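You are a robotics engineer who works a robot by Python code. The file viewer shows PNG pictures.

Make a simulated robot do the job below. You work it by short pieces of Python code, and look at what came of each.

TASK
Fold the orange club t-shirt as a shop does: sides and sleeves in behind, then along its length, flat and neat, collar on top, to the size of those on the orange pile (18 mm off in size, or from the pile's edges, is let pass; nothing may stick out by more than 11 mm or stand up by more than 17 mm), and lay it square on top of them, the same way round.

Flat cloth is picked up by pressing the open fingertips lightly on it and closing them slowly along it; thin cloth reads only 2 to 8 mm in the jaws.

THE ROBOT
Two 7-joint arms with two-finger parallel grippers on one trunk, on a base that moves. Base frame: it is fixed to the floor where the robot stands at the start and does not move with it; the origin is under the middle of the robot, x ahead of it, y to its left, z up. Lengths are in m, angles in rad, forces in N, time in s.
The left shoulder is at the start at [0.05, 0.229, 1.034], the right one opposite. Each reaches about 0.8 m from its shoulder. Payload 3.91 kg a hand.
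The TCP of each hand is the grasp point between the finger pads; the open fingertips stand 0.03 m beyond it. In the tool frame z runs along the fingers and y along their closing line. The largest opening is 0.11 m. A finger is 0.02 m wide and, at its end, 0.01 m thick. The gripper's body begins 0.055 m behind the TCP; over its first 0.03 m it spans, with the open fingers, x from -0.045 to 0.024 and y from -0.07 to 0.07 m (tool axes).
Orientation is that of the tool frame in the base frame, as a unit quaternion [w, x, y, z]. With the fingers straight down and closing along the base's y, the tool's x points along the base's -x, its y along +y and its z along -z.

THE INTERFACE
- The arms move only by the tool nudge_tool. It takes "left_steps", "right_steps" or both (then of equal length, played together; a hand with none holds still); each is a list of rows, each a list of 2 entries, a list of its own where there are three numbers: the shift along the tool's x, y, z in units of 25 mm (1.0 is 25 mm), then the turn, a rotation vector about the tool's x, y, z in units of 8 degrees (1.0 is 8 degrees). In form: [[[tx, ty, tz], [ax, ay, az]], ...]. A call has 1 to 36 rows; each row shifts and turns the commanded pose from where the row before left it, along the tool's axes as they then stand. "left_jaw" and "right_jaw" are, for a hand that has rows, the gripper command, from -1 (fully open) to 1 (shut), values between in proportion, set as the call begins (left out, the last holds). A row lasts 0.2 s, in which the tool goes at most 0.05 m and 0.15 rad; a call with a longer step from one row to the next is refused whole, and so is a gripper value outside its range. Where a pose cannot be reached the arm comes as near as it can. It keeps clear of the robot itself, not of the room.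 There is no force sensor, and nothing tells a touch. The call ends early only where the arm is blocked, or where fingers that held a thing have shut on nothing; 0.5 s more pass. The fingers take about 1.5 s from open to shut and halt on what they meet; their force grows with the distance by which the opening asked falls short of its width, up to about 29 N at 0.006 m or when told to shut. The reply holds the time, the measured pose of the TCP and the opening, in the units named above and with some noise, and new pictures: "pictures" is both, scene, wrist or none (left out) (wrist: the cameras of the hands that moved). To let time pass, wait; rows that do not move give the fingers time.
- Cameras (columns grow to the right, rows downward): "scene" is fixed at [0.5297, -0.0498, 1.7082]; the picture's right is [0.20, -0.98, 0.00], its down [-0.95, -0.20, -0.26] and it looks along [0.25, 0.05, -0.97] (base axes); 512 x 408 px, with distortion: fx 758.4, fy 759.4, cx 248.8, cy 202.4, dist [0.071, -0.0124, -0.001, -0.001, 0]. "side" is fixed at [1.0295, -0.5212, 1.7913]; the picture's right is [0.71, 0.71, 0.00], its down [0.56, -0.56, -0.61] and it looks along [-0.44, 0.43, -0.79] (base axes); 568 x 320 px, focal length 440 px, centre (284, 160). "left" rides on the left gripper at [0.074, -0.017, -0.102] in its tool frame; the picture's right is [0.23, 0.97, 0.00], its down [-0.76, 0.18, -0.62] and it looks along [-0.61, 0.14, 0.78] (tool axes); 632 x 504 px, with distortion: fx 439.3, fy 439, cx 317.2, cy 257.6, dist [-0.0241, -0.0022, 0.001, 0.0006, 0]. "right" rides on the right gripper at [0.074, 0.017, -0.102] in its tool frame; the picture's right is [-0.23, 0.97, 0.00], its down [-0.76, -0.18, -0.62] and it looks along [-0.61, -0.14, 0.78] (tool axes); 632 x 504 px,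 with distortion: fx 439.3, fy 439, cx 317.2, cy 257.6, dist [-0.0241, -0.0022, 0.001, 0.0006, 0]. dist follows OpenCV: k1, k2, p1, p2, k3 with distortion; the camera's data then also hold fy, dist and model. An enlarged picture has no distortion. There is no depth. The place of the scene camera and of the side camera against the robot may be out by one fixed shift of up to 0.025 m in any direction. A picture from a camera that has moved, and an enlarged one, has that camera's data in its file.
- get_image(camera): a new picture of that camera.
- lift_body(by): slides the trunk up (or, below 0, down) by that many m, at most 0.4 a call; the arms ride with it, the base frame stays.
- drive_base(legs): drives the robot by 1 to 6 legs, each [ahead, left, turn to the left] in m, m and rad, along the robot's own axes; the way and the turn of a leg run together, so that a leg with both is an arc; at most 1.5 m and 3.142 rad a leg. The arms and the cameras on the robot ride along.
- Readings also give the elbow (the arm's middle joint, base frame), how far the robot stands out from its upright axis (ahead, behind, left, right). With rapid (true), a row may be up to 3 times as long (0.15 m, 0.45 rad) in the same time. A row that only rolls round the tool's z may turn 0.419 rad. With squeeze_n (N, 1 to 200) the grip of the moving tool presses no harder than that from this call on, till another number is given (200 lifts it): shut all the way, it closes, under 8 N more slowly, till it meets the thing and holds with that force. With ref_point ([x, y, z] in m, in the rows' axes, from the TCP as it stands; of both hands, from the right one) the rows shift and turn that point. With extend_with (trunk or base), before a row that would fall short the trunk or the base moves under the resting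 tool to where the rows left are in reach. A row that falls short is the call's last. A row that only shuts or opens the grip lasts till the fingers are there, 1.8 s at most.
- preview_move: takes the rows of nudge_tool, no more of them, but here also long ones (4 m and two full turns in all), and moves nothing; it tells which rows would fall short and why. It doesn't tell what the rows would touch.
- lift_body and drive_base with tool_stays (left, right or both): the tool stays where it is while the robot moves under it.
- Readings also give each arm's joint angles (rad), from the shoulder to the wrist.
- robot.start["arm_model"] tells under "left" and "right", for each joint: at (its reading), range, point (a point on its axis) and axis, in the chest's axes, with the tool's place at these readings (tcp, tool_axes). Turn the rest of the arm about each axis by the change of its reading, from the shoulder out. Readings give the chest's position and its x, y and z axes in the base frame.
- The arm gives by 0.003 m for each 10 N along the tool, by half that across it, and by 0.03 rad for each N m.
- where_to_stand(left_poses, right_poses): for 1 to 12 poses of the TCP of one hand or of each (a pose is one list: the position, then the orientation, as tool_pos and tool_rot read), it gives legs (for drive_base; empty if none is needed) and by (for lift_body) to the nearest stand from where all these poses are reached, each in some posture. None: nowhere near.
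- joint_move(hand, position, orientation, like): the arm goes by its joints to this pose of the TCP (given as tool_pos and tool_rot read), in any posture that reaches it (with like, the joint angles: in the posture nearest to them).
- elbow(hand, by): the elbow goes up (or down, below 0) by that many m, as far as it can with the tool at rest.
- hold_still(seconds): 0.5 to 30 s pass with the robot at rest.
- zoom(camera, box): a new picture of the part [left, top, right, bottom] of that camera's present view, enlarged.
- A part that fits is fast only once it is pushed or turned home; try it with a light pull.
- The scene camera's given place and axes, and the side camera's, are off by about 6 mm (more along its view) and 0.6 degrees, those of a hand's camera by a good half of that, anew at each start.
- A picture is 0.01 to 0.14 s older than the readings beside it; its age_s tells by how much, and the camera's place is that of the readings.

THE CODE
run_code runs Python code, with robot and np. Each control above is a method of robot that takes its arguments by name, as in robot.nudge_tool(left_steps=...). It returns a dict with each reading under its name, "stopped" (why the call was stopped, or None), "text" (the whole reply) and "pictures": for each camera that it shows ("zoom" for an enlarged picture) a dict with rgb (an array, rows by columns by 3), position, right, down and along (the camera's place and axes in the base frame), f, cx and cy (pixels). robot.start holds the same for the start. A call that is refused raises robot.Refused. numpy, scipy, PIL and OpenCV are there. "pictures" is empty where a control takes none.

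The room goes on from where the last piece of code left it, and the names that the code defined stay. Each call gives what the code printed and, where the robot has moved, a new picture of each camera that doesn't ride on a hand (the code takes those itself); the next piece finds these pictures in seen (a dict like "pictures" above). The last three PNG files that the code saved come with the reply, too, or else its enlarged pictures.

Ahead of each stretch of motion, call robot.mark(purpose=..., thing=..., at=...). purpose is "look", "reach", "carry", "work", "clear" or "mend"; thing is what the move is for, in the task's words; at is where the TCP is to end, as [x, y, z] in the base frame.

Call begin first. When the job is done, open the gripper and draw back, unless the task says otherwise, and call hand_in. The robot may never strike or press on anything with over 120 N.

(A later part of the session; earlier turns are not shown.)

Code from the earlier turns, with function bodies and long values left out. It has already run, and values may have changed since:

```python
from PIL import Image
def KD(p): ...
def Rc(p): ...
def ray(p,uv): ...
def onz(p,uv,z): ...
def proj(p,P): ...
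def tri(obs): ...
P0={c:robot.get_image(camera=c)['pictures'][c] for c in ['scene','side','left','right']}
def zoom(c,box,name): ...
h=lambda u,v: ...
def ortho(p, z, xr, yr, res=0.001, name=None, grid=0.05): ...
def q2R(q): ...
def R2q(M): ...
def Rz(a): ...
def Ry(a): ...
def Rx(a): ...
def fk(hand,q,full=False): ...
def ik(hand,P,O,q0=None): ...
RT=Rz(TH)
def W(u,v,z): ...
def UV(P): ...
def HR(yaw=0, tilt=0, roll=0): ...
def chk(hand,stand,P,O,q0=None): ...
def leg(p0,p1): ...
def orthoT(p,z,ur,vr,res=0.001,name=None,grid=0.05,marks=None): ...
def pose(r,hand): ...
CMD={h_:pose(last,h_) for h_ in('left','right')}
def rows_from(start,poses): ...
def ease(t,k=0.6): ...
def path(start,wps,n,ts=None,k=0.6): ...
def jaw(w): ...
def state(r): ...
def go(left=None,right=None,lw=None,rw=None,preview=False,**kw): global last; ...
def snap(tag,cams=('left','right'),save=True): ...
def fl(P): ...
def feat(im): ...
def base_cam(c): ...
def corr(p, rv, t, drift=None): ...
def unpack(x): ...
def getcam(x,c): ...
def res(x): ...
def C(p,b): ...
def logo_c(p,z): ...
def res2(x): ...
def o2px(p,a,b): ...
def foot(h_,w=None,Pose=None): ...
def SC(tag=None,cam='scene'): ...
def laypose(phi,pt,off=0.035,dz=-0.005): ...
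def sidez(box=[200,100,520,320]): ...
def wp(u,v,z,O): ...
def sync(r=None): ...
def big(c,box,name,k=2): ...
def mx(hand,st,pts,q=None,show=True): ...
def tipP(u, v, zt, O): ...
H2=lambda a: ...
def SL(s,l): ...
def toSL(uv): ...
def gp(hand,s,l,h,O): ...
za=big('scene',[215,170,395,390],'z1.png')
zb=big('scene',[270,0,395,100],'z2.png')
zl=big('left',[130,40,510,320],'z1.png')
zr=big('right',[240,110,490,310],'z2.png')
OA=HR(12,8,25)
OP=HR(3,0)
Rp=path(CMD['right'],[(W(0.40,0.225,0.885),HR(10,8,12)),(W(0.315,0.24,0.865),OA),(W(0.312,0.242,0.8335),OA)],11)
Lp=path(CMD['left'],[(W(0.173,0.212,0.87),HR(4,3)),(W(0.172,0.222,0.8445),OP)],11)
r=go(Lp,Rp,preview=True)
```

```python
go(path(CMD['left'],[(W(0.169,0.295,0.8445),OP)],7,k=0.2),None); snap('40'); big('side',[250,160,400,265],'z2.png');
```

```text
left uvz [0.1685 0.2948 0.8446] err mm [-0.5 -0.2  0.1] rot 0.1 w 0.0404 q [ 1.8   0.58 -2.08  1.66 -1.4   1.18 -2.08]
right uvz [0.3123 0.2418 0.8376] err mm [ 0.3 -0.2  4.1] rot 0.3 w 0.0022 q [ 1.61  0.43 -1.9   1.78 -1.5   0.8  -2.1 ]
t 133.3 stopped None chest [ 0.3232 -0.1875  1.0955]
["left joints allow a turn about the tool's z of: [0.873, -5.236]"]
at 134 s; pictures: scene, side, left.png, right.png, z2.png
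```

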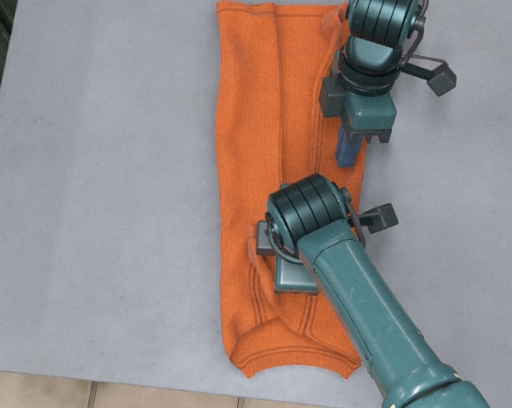

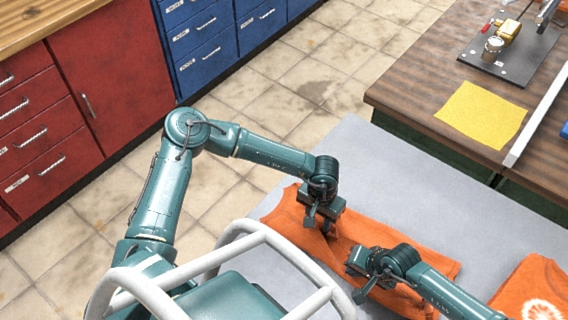

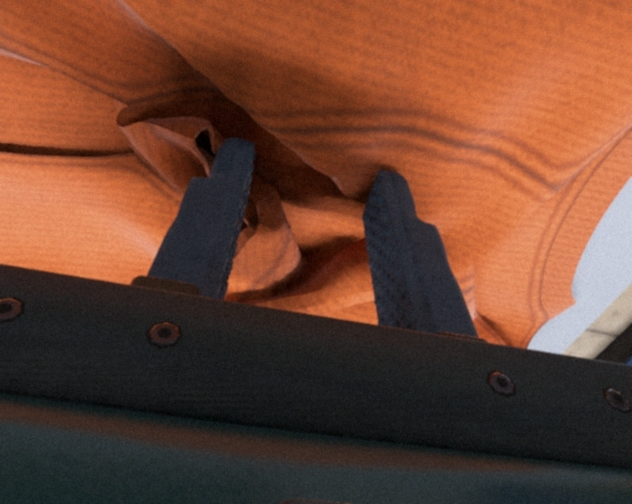

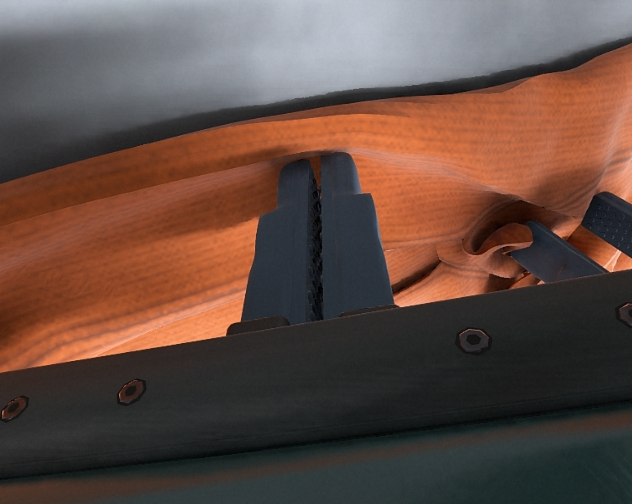

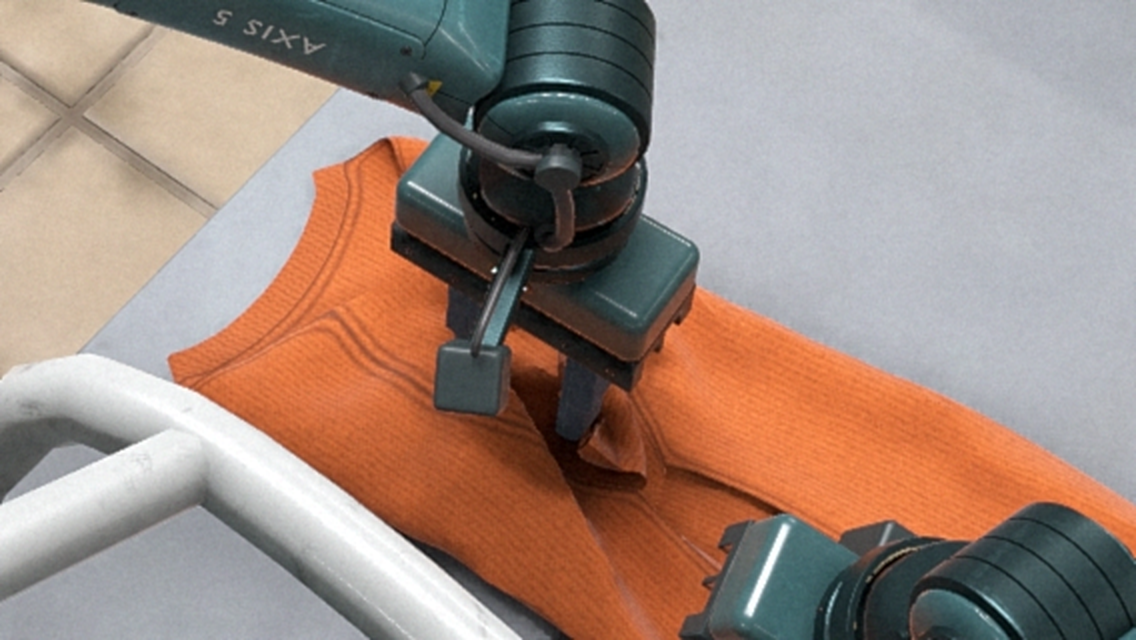

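```python
go(path(CMD['left'],[(W(0.17,0.265,0.853),OP),(W(0.16,0.215,0.905),HR(7,5))],6),None); snap('41'); zb=big('side',[250,160,400,265],'z2.png'); za=big('scene',[215,190,395,390],'z1.png')
```

```text
left uvz [0.1589 0.2148 0.9051] err mm [-1.1 -0.2  0.1] rot 0.3 w 0.0404 q [ 2.01  0.75 -2.09  2.1  -1.48  1.22 -1.75]
right uvz [0.3124 0.2419 0.8376] err mm [ 0.4 -0.1  4.1] rot 0.2 w 0.0022 q [ 1.61  0.43 -1.9   1.78 -1.51  0.8  -2.1 ]
t 135.6 stopped None chest [ 0.3235 -0.1872  1.0968]
["left joints allow a turn about the tool's z of: [1.222, -4.887]"]
at 136 s; pictures: scene, side, right.png, z2.png, z1.png
```

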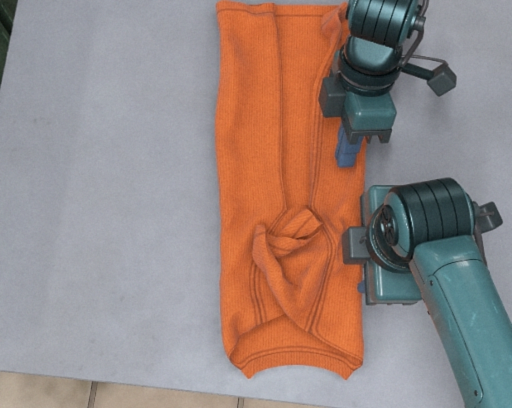

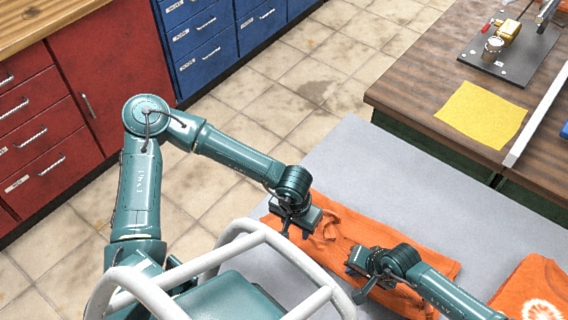

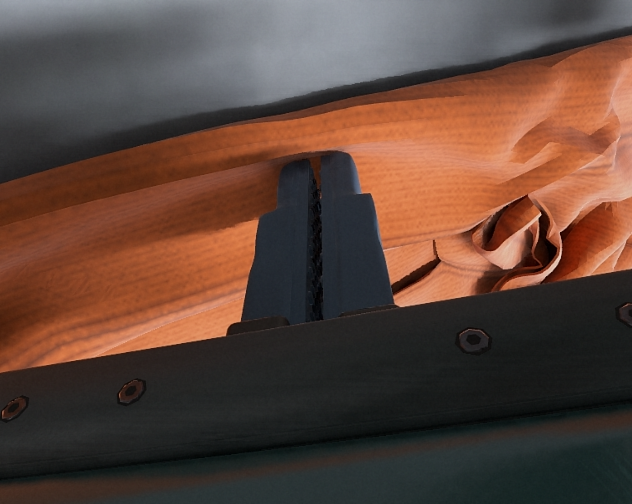

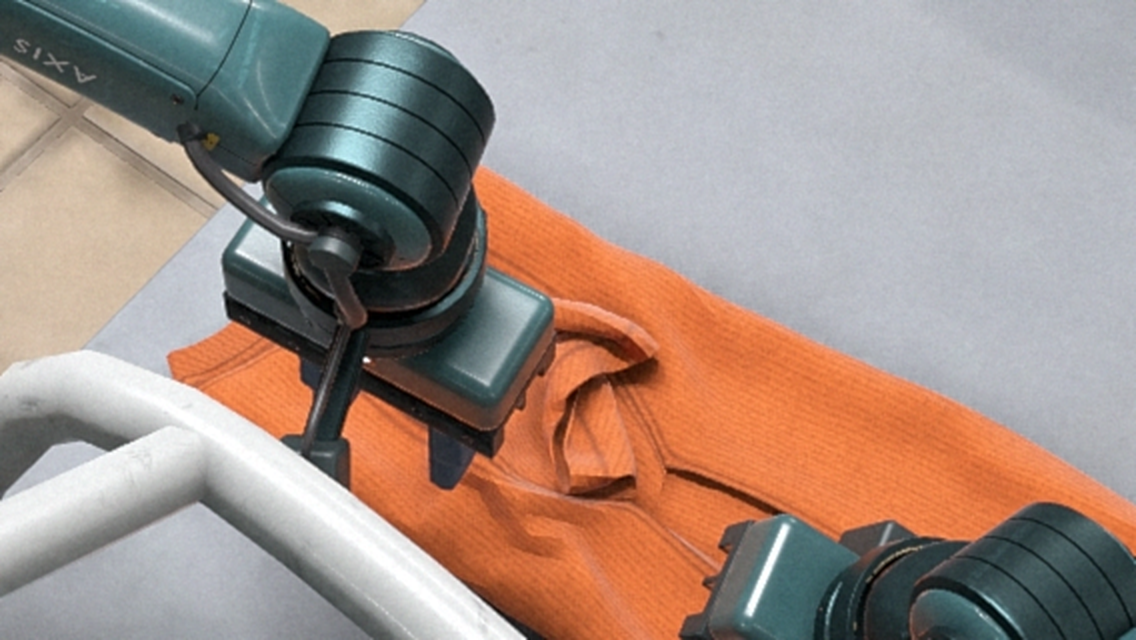

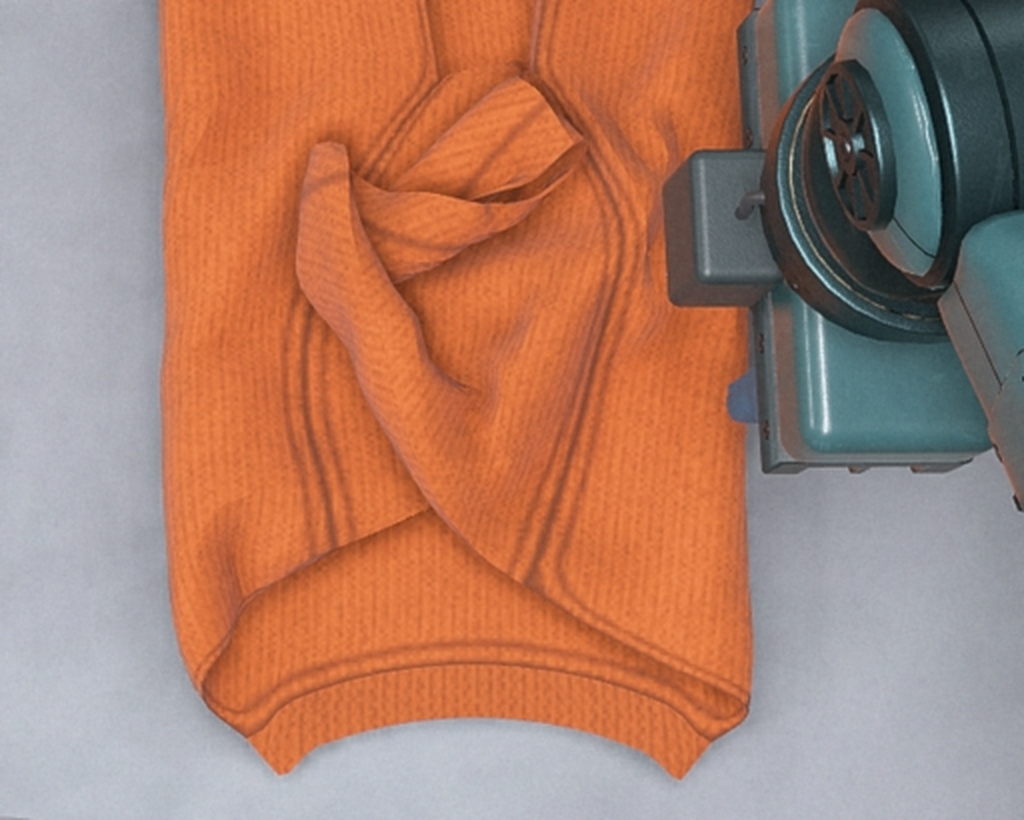

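```python
for nm,o in dict(tip=[(za,(330,143)),(zb,(655,358))],cufflow=[(za,(585,143)),(zb,(562,490))],c2=[(za,(525,80)),(zb,(635,475))],pleat=[(za,(400,283)),(zb,(552,345))]).items():
    X,e_=tri([(p,H2(a)) for p,a in o]); print(nm,UV(X).round(4),e_)
orthoT(SC(),0.822,(0.0,0.32),(0.17,0.42),res=0.0003,name='o1.png',grid=0.02);
Image.fromarray(P0['left41']['rgb']).save('left.png')
```

```text
tip [0.2065 0.3374 0.8201] [0.0003, 0.0003]
cufflow [0.2131 0.263  0.8227] [0.0006, 0.0006]
c2 [0.2312 0.2837 0.8257] [0.0017, 0.0017]
pleat [0.1685 0.3141 0.8208] [0.0019, 0.0019]
at 136 s; pictures: o1.png, left.png
```

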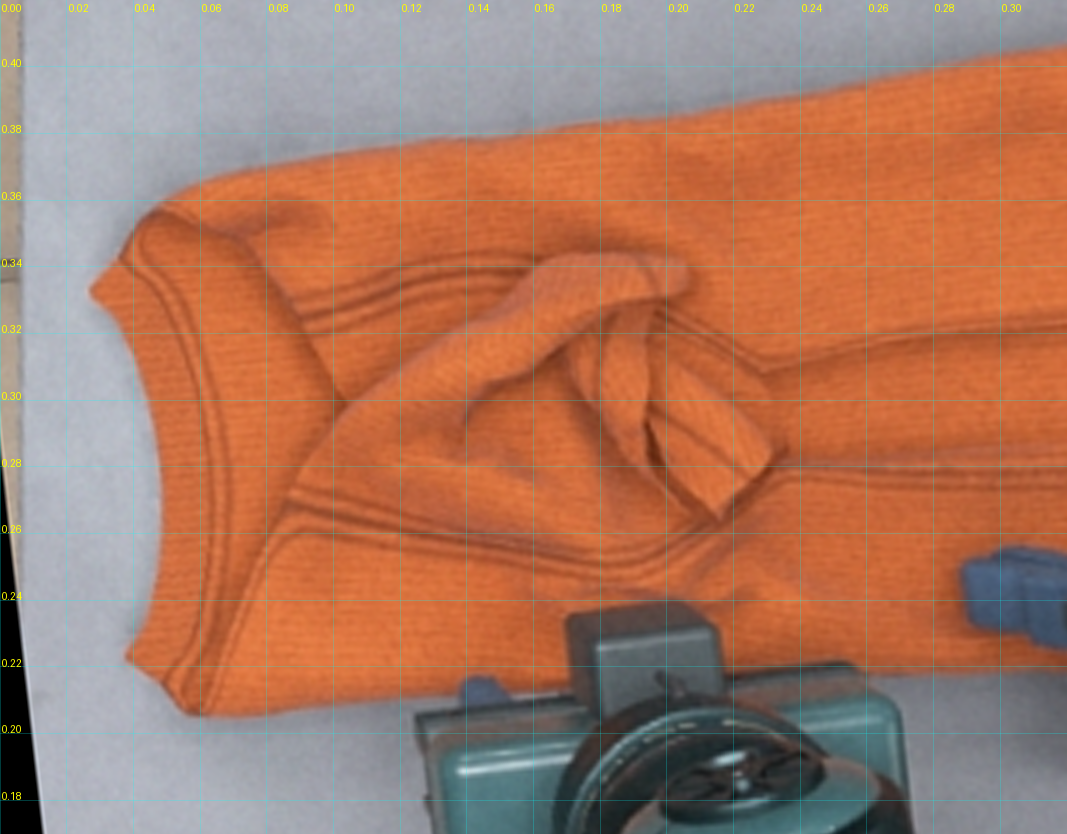

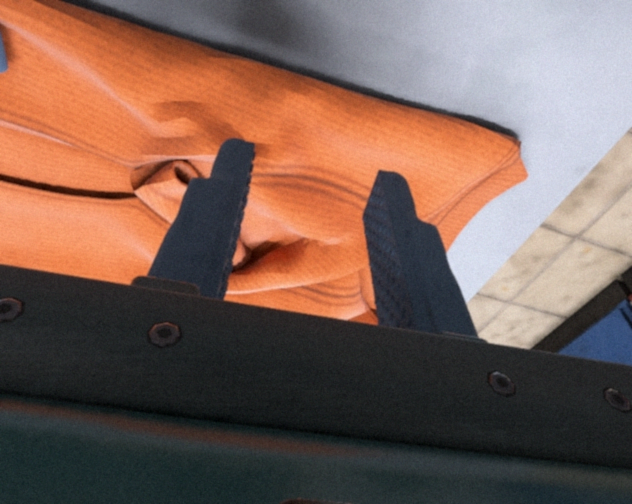

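```python
def spreadpose(pin,ax,w,zt,roll=-4,side=1):
    e=np.array([np.cos(np.radians(ax)),np.sin(np.radians(ax))]); d=w/2+0.005
    O=HR(ax,0,roll) if side==1 else HR(ax-180,0,-roll)
    c=np.array(pin)+e*d
    return (W(*c,zt-0.03+d*np.sin(np.radians(-roll)))-O[:,2]*0.03,O)
pin=(0.166,0.272); ax=97
a=spreadpose(pin,ax,0.003,0.875); b=spreadpose(pin,ax,0.003,0.8285)
Lp=path(CMD['left'],[a,b],18,ts=[0.78,1],k=0.3)
Rp=path(CMD['right'],[(W(0.32,0.235,0.885),OA),(W(0.485,0.205,0.895),HR(7,8))],18,ts=[0.25,1])
r=go(Lp,Rp,preview=True)
if 'every row' in r['text']:
    robot.mark(purpose='mend',thing='orange club t-shirt',at=fl(b[0]))
    go(Lp,Rp,lw=0.003,rw=0.02); snap('42',('left',))
```

```text
every row is in reach
left uvz [0.1655 0.2766 0.8332] err mm [0.  0.2 4.3] rot 0.3 w 0.0029 q [ 1.87  0.58 -2.2   1.79 -1.48  1.05 -0.32]
right uvz [0.486  0.2051 0.8956] err mm [1.  0.1 0.6] rot 0.1 w 0.0202 q [ 1.96  0.76 -2.06  2.15 -1.58  1.19 -1.93]
t 140.2 stopped None chest [ 0.3234 -0.1876  1.0963]
["left joints allow a turn about the tool's z of: [2.618, -3.316]", "right joints allow a turn about the tool's z of: [4.887, -1.047]"]
at 140 s; pictures: scene, side, left.png
```

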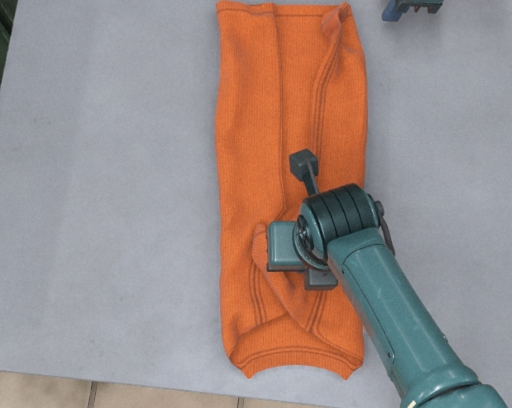

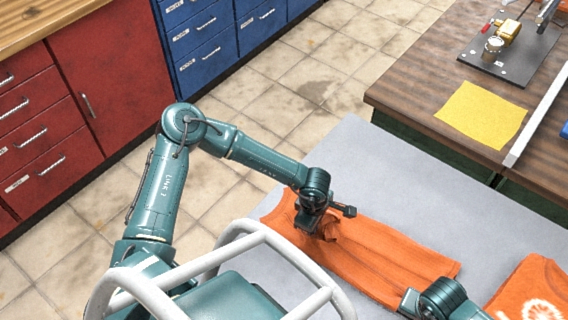

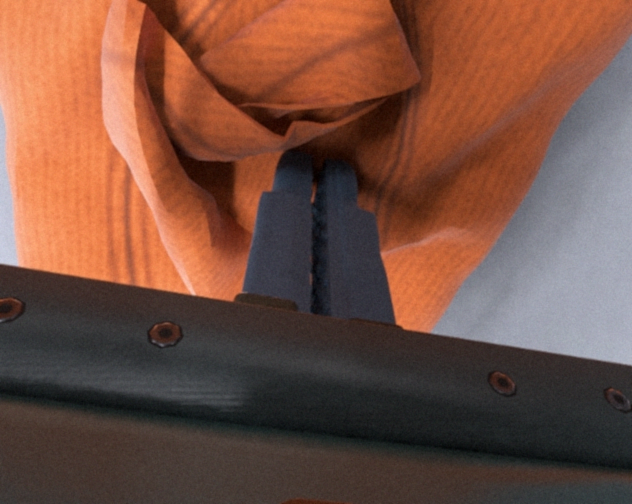

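```python
def spread(hand,pin,ax,w0,w1,zt,roll=-4,side=1):
    n=max(2,int(np.ceil((w1-w0)/0.0147))); ws=np.minimum(w0+(np.arange(n)+1.6)*(w1-w0)/n,w1)
    ps=[spreadpose(pin,ax,w,zt,roll,side) for w in ws]
    return go(ps,None,lw=w1) if hand=='left' else go(None,ps,rw=w1)
spread('left',pin,ax,0.003,0.05,0.8305); snap('43',('left',)); Image.fromarray(P0['left43']['rgb']).save('z1.png')
spread('left',pin,ax,0.05,0.09,0.8305); snap('44',('left',)); big('side',[250,160,400,265],'z2.png');
```

```text
left uvz [0.1632 0.2995 0.8348] err mm [ 0.6 -0.2  2.3] rot 0.3 w 0.0498 q [ 1.84  0.56 -2.18  1.69 -1.44  1.07 -0.4 ]
right uvz [0.4859 0.2047 0.896 ] err mm [ 0.9 -0.3  1. ] rot 0.1 w 0.0202 q [ 1.96  0.76 -2.06  2.15 -1.58  1.2  -1.93]
t 141.3 stopped None chest [ 0.3236 -0.1875  1.0961]
["left joints allow a turn about the tool's z of: [2.618, -3.491]"]
left uvz [0.1604 0.3196 0.8364] err mm [0.2 0.  2.5] rot 0.3 w 0.0897 q [ 1.82  0.54 -2.16  1.6  -1.41  1.09 -0.46]
right uvz [0.4858 0.2048 0.8959] err mm [ 0.8 -0.2  0.9] rot 0.1 w 0.0202 q [ 1.96  0.76 -2.06  2.15 -1.58  1.2  -1.93]
t 142.2 stopped None chest [ 0.3236 -0.1873  1.096 ]
["left joints allow a turn about the tool's z of: [2.443, -3.491]"]
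at 143 s; pictures: scene, side, z1.png, left.png, z2.png
```

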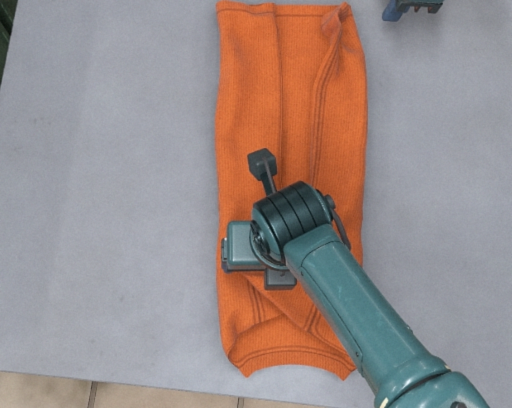

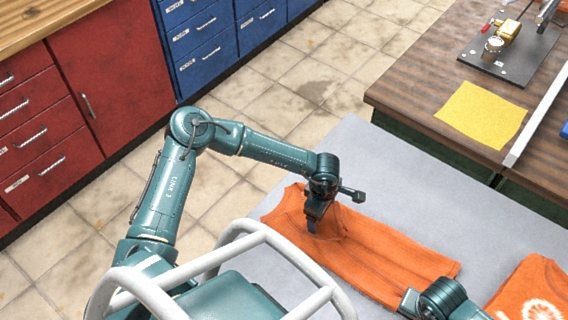

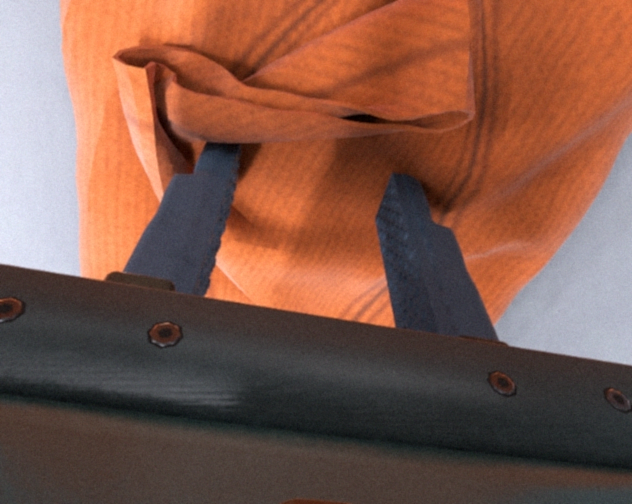

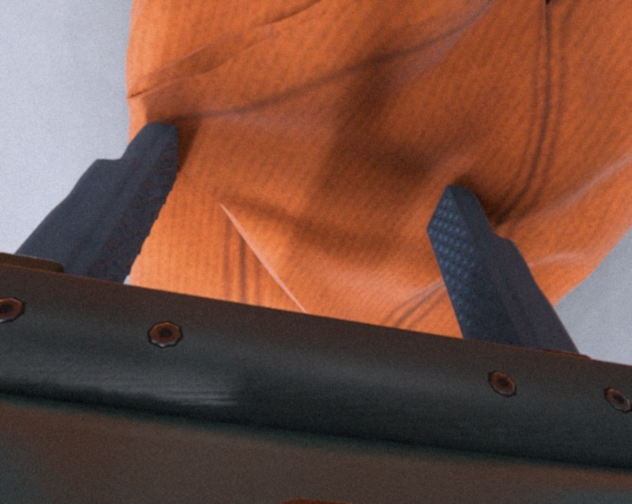

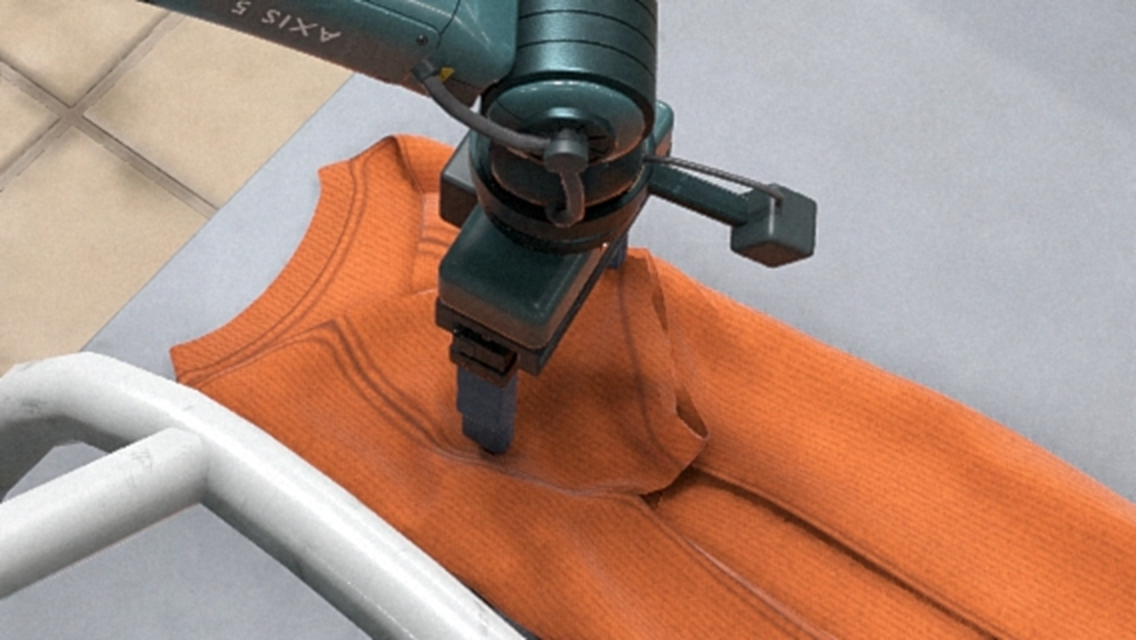

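```python
pin=(0.104,0.350); ax=-79
P_,O_=CMD['left']
a=spreadpose(pin,ax,0.067,0.872,-2,-1); b=spreadpose(pin,ax,0.067,0.8295,-2,-1)
Lp=path(CMD['left'],[(P_+[0,0,0.035],O_),a],6)
go(Lp[:2],None); go(Lp[2:],None,lw=0.067); snap('45',('left',)); Image.fromarray(P0['left45']['rgb']).save('z1.png')
go(path(CMD['left'],[b],4),None); snap('46',('left',))
```

```text
left uvz [0.1601 0.3197 0.867 ] err mm [-0.1  0.2 -0.8] rot 0.3 w 0.0898 q [ 1.89  0.55 -2.15  1.63 -1.37  1.13 -0.47]
right uvz [0.4858 0.2052 0.8958] err mm [0.8 0.2 0.8] rot 0.1 w 0.0202 q [ 1.96  0.76 -2.06  2.15 -1.58  1.19 -1.93]
t 143.6 stopped None chest [ 0.3235 -0.1867  1.0969]
["left joints allow a turn about the tool's z of: [2.443, -3.491]"]
left uvz [0.1107 0.3139 0.8735] err mm [-0.4  0.6  0.2] rot 0.2 w 0.0668 q [ 1.89  0.66 -2.15  1.58 -1.28  1.23 -0.58]
right uvz [0.4858 0.205  0.8958] err mm [0.8 0.  0.8] rot 0.1 w 0.0202 q [ 1.96  0.76 -2.06  2.15 -1.58  1.19 -1.93]
t 145.0 stopped None chest [ 0.3236 -0.1868  1.0969]
["left joints allow a turn about the tool's z of: [2.443, -3.665]"]
left uvz [0.1109 0.3143 0.8318] err mm [-0.2  1.   1. ] rot 0.4 w 0.0667 q [ 1.8   0.65 -2.16  1.56 -1.33  1.15 -0.58]
right uvz [0.4859 0.2049 0.896 ] err mm [ 0.9 -0.1  1. ] rot 0.1 w 0.0202 q [ 1.96  0.76 -2.06  2.15 -1.58  1.19 -1.93]
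t 146.1 stopped None chest [ 0.3238 -0.1872  1.097 ]
["left joints allow a turn about the tool's z of: [2.443, -3.665]"]
at 146 s; pictures: scene, side, z1.png, left.png
```

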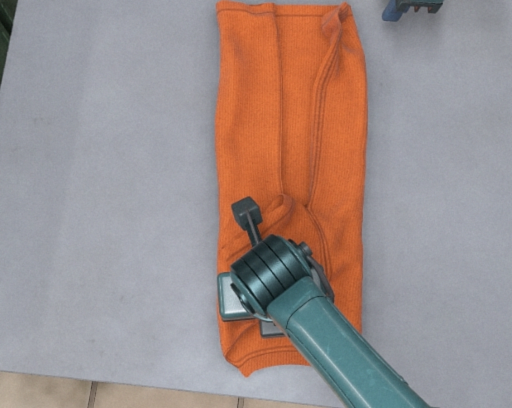

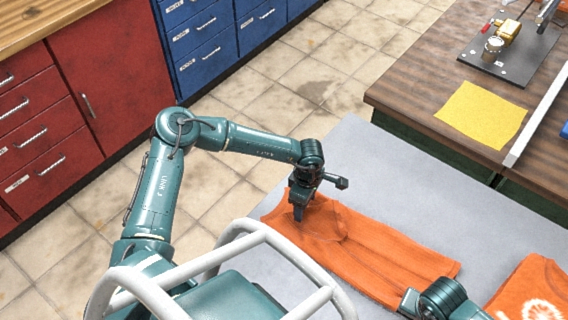

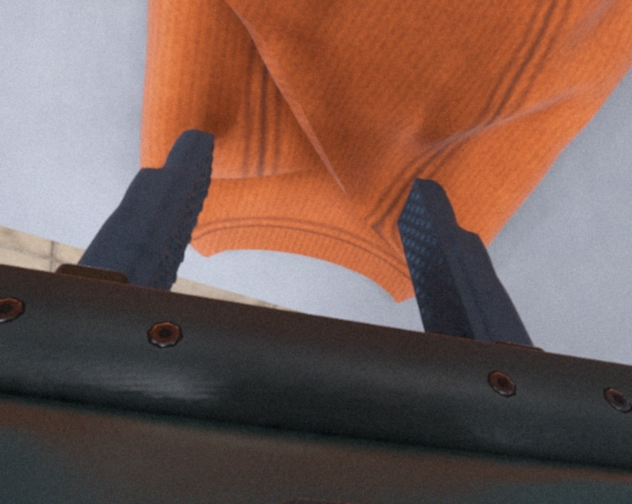

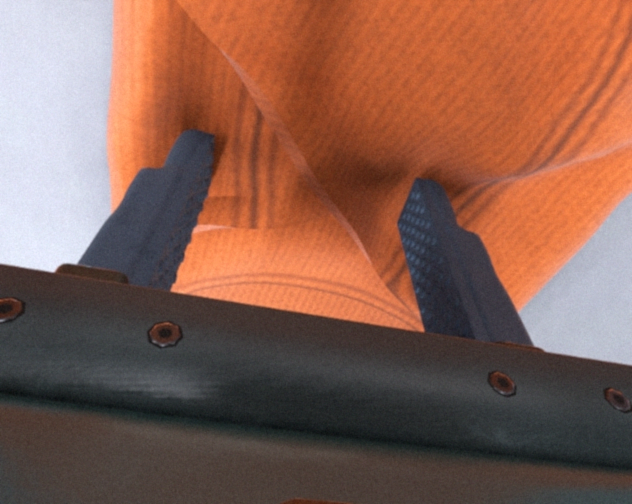

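```python
go([spreadpose(pin,ax,0.067,0.828,-2,-1)],None)
spread('left',pin,ax,0.067,0.108,0.828,-1.6,-1); snap('47',('left',)); big('side',[250,160,400,265],'z2.png');
```

```text
left uvz [0.1115 0.3145 0.8313] err mm [0.3 1.3 2. ] rot 0.3 w 0.0667 q [ 1.8   0.65 -2.16  1.56 -1.33  1.15 -0.58]
right uvz [0.4859 0.2048 0.8959] err mm [ 0.9 -0.2  0.9] rot 0.1 w 0.0202 q [ 1.96  0.76 -2.06  2.15 -1.58  1.19 -1.93]
t 146.6 stopped None chest [ 0.3238 -0.1872  1.097 ]
["left joints allow a turn about the tool's z of: [2.443, -3.665]"]
left uvz [0.1149 0.2945 0.8313] err mm [-0.2  1.6  1.7] rot 0.5 w 0.1079 q [ 1.85  0.67 -2.21  1.67 -1.36  1.11 -0.5 ]
right uvz [0.4859 0.2049 0.8959] err mm [ 0.9 -0.1  0.9] rot 0.1 w 0.0202 q [ 1.96  0.77 -2.06  2.15 -1.58  1.2  -1.93]
t 147.7 stopped None chest [ 0.3236 -0.187   1.0956]
["left joints allow a turn about the tool's z of: [2.443, -3.491]"]
at 148 s; pictures: scene, side, left.png, z2.png
```

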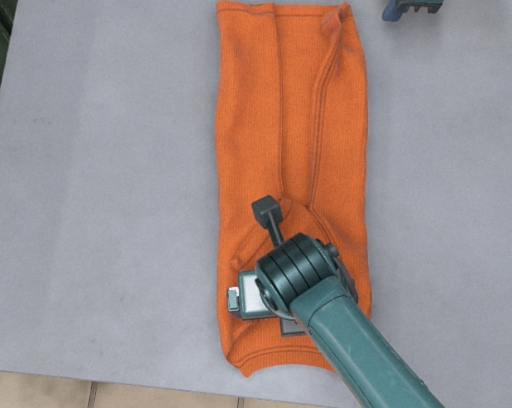

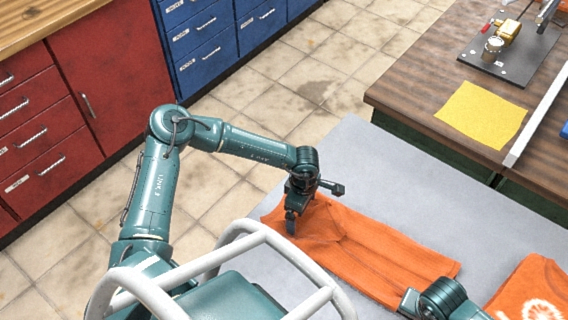

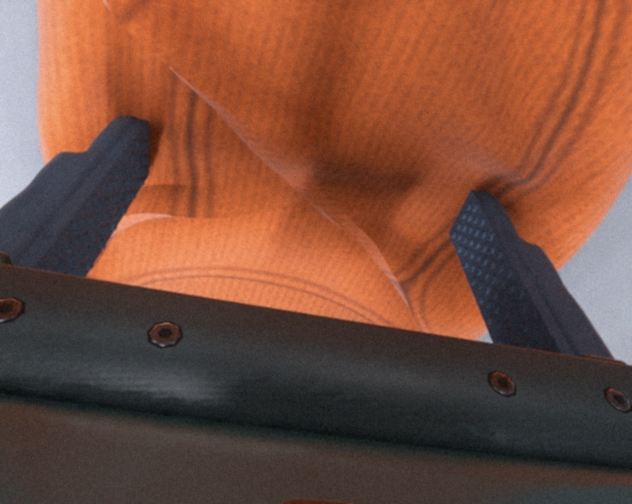

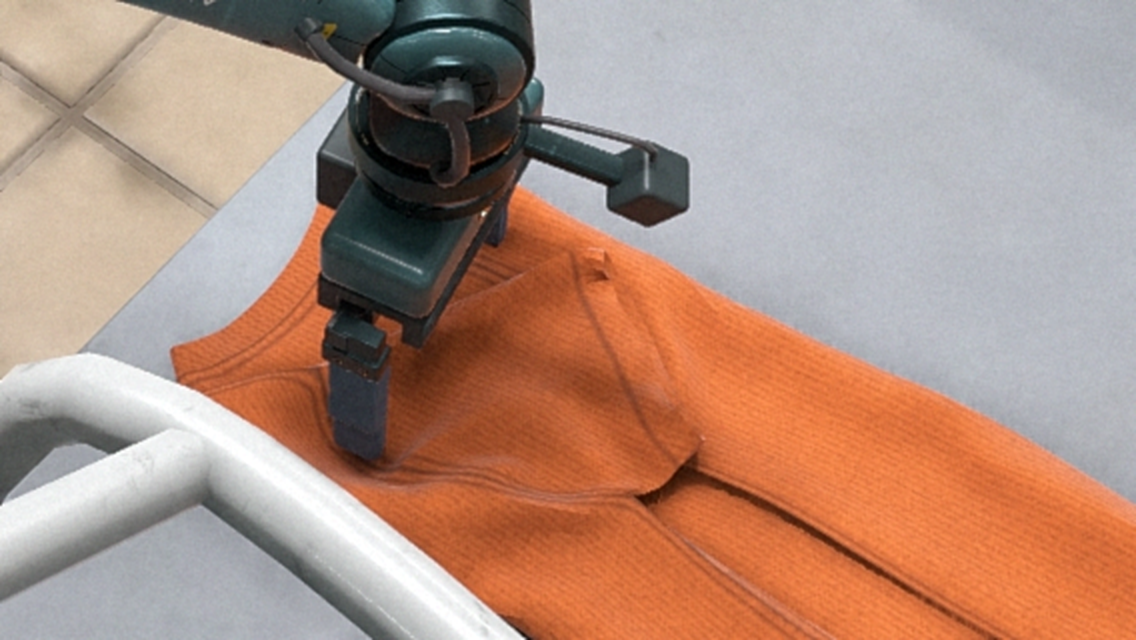

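```python
pinR=(0.461,0.243); axR=58
a=spreadpose((0.457,0.232),axR,0.003,0.872,-3); a2=spreadpose((0.459,0.238),axR,0.003,0.85,-3); b=spreadpose(pinR,axR,0.003,0.833,-3)
Rp=path(CMD['right'],[a,a2,b],11,ts=[0.62,0.82,1],k=0.4)
r=go(None,Rp,preview=True)
if 'every row' in r['text']:
    robot.mark(purpose='mend',thing='orange club t-shirt',at=fl(b[0]))
    go(None,Rp,rw=0.003); snap('48',('right',))
```

```text
every row is in reach
Traceback (most recent call last):
  File "code79", line 8, in <module>
    go(None,Rp,rw=0.003); snap('48',('right',))
    ~~^^^^^^^^^^^^^^^^^^
  File "code11", line 35, in go
    r=robot.nudge_tool(**a,**kw); last=r; LOG.append(r)
Refused: row 5 steps farther than a row can; nothing moved
at 148 s; pictures: scene, side
```

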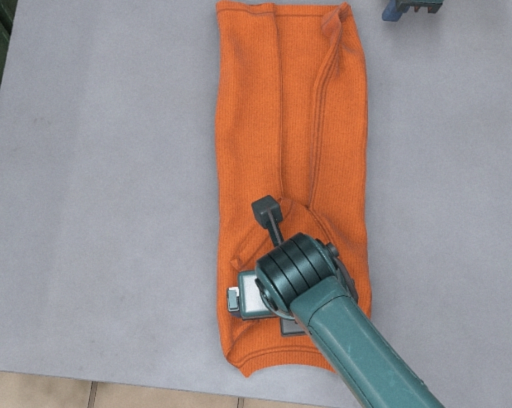

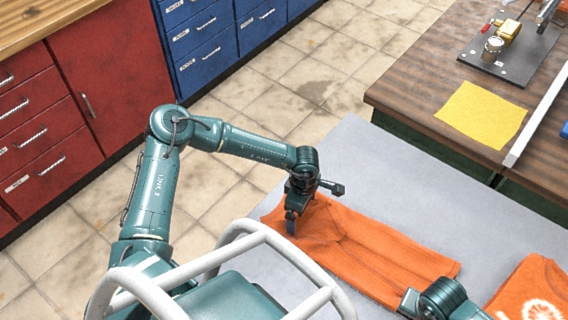

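```python
Rp=path(CMD['right'],[a,a2,b],13,ts=[0.65,0.84,1],k=0.3)
go(None,Rp,rw=0.003); snap('48',('right',))
```

```text
left uvz [0.1149 0.2942 0.8314] err mm [-0.2  1.3  1.8] rot 0.5 w 0.108 q [ 1.85  0.67 -2.21  1.66 -1.36  1.11 -0.5 ]
right uvz [0.4637 0.2474 0.8356] err mm [0.  0.2 2.3] rot 0.2 w 0.0023 q [ 1.79  0.57 -2.08  1.86 -1.55  1.16 -2.92]
t 150.7 stopped None chest [ 0.3235 -0.1873  1.096 ]
["right joints allow a turn about the tool's z of: [5.934, 0.0]"]
at 151 s; pictures: scene, side, right.png
```

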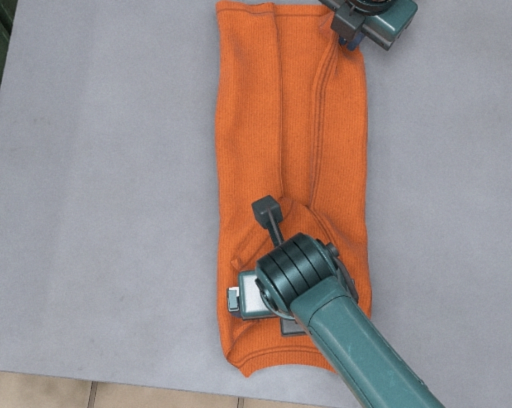

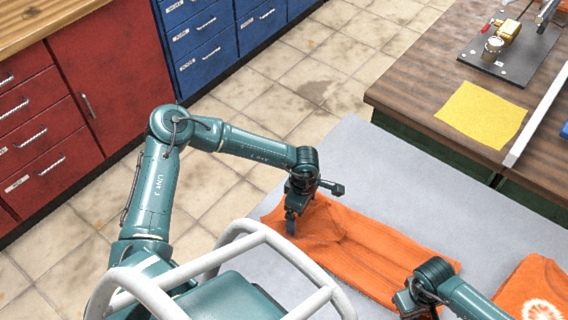

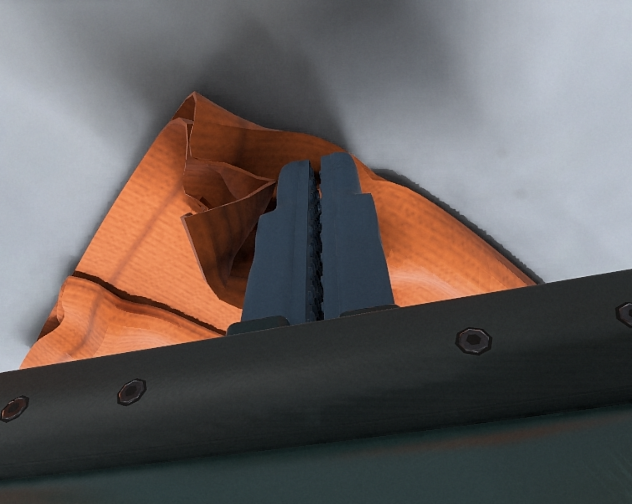

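```python
n=6; ws=np.minimum(0.003+(np.arange(n)+1.6)*0.082/n,0.085)
Rp=[spreadpose(pinR,58-6*(w/0.085),w,0.833,-3) for w in ws]
r=go(None,Rp,preview=True)
if 'every row' in r['text']:
    go(None,Rp,rw=0.085); snap('49',('right',))
```

```text
every row is in reach
left uvz [0.1149 0.2943 0.8313] err mm [-0.2  1.4  1.7] rot 0.5 w 0.1079 q [ 1.85  0.67 -2.21  1.66 -1.36  1.11 -0.5 ]
right uvz [0.4892 0.2792 0.8377] err mm [-0.1  0.   2.3] rot 0.4 w 0.0855 q [ 1.78  0.6  -2.07  1.74 -1.51  1.18 -2.97]
t 152.3 stopped None chest [ 0.3235 -0.1872  1.0959]
["right joints allow a turn about the tool's z of: [6.109, 0.0]"]
at 153 s; pictures: scene, side, right.png
```

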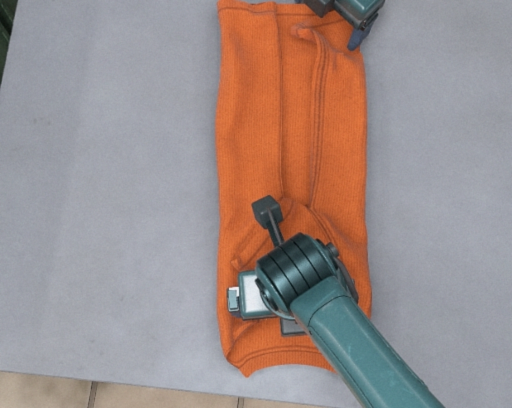

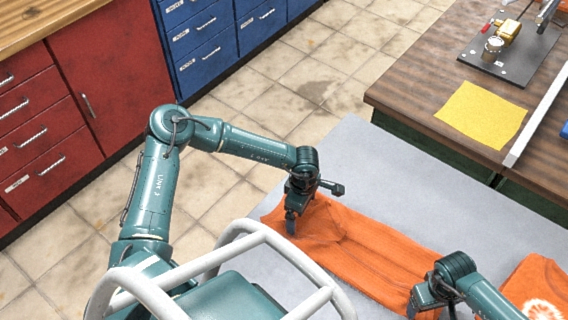

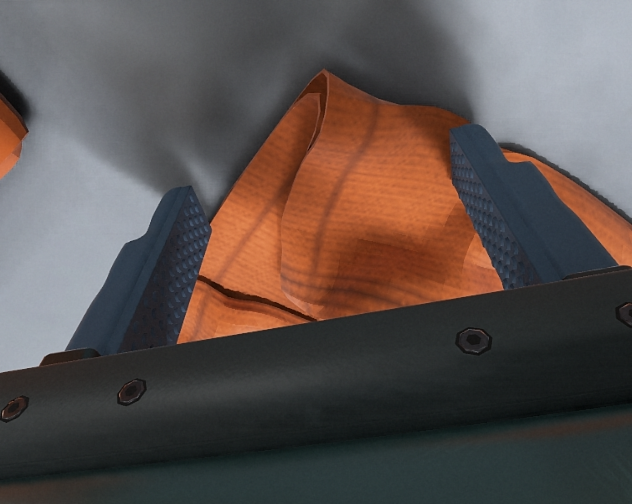

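```python
PL,OL_=CMD['left']; PR,OR_=CMD['right']
Lp=path(CMD['left'],[(PL+[0,0,0.04],OL_),(W(0.20,0.17,0.93),HR(30,0))],13,ts=[0.2,1],k=0.3)
Rp=path(CMD['right'],[(PR+[0,0,0.045],OR_),(W(0.475,0.225,0.90),HR(15,5))],13,ts=[0.25,1],k=0.3)
r=go(Lp,Rp,preview=True)
if 'every row' in r['text']:
    robot.mark(purpose='mend',thing='orange club t-shirt',at=fl(Rp[-1][0]))
    go(Lp,Rp); snap('50'); orthoT(SC(),0.812,(0.0,0.56),(0.15,0.46),res=0.0005,name='o1.png',grid=0.02);
```

```text
every row is in reach
left uvz [0.1999 0.1706 0.9302] err mm [-0.1  0.6  0.2] rot 0.3 w 0.1079 q [ 2.04  0.67 -2.    2.16 -1.33  1.27 -1.23]
right uvz [0.475  0.2252 0.901 ] err mm [-0.   0.2  1. ] rot 0.3 w 0.0855 q [ 1.96  0.7  -2.05  2.03 -1.47  1.2  -2.16]
t 155.7 stopped None chest [ 0.3234 -0.1869  1.0964]
["left joints allow a turn about the tool's z of: [1.745, -4.538]", "right joints allow a turn about the tool's z of: [5.236, -0.698]"]
at 156 s; pictures: scene, side, left.png, right.png, o1.png
```

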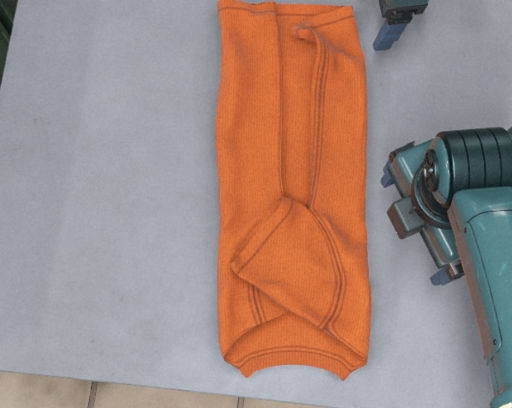

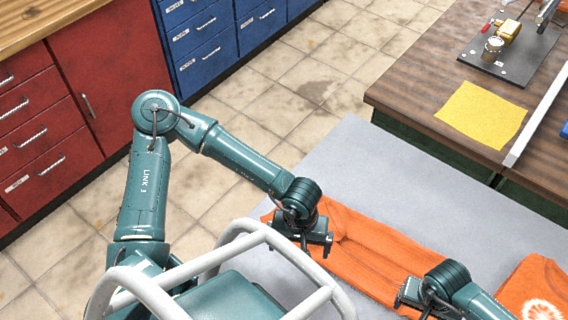

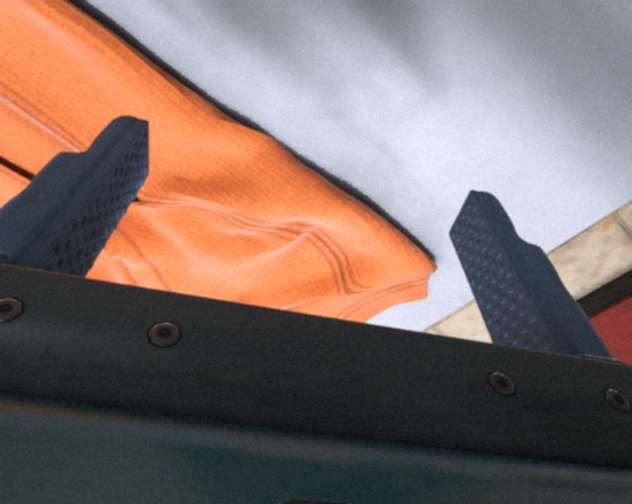

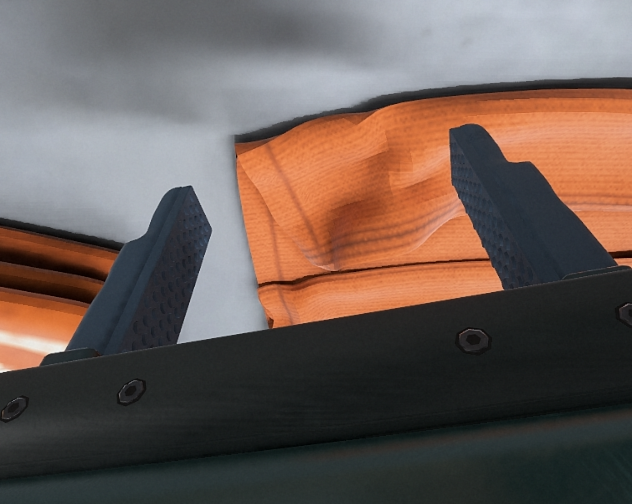

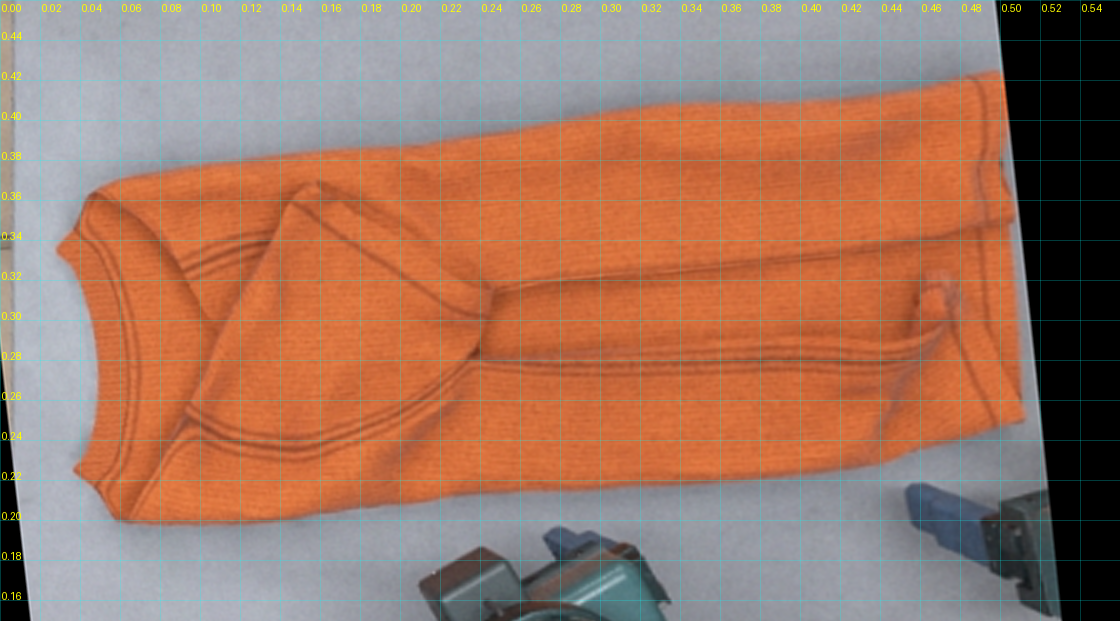

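```python
zr=big('right',[220,90,480,300],'z1.png'); zb=big('scene',[265,0,390,100],'z2.png'); zc_=big('side',[250,165,470,320],'z3.png')
```

```text
at 156 s; pictures: z1.png, z2.png, z3.png
```

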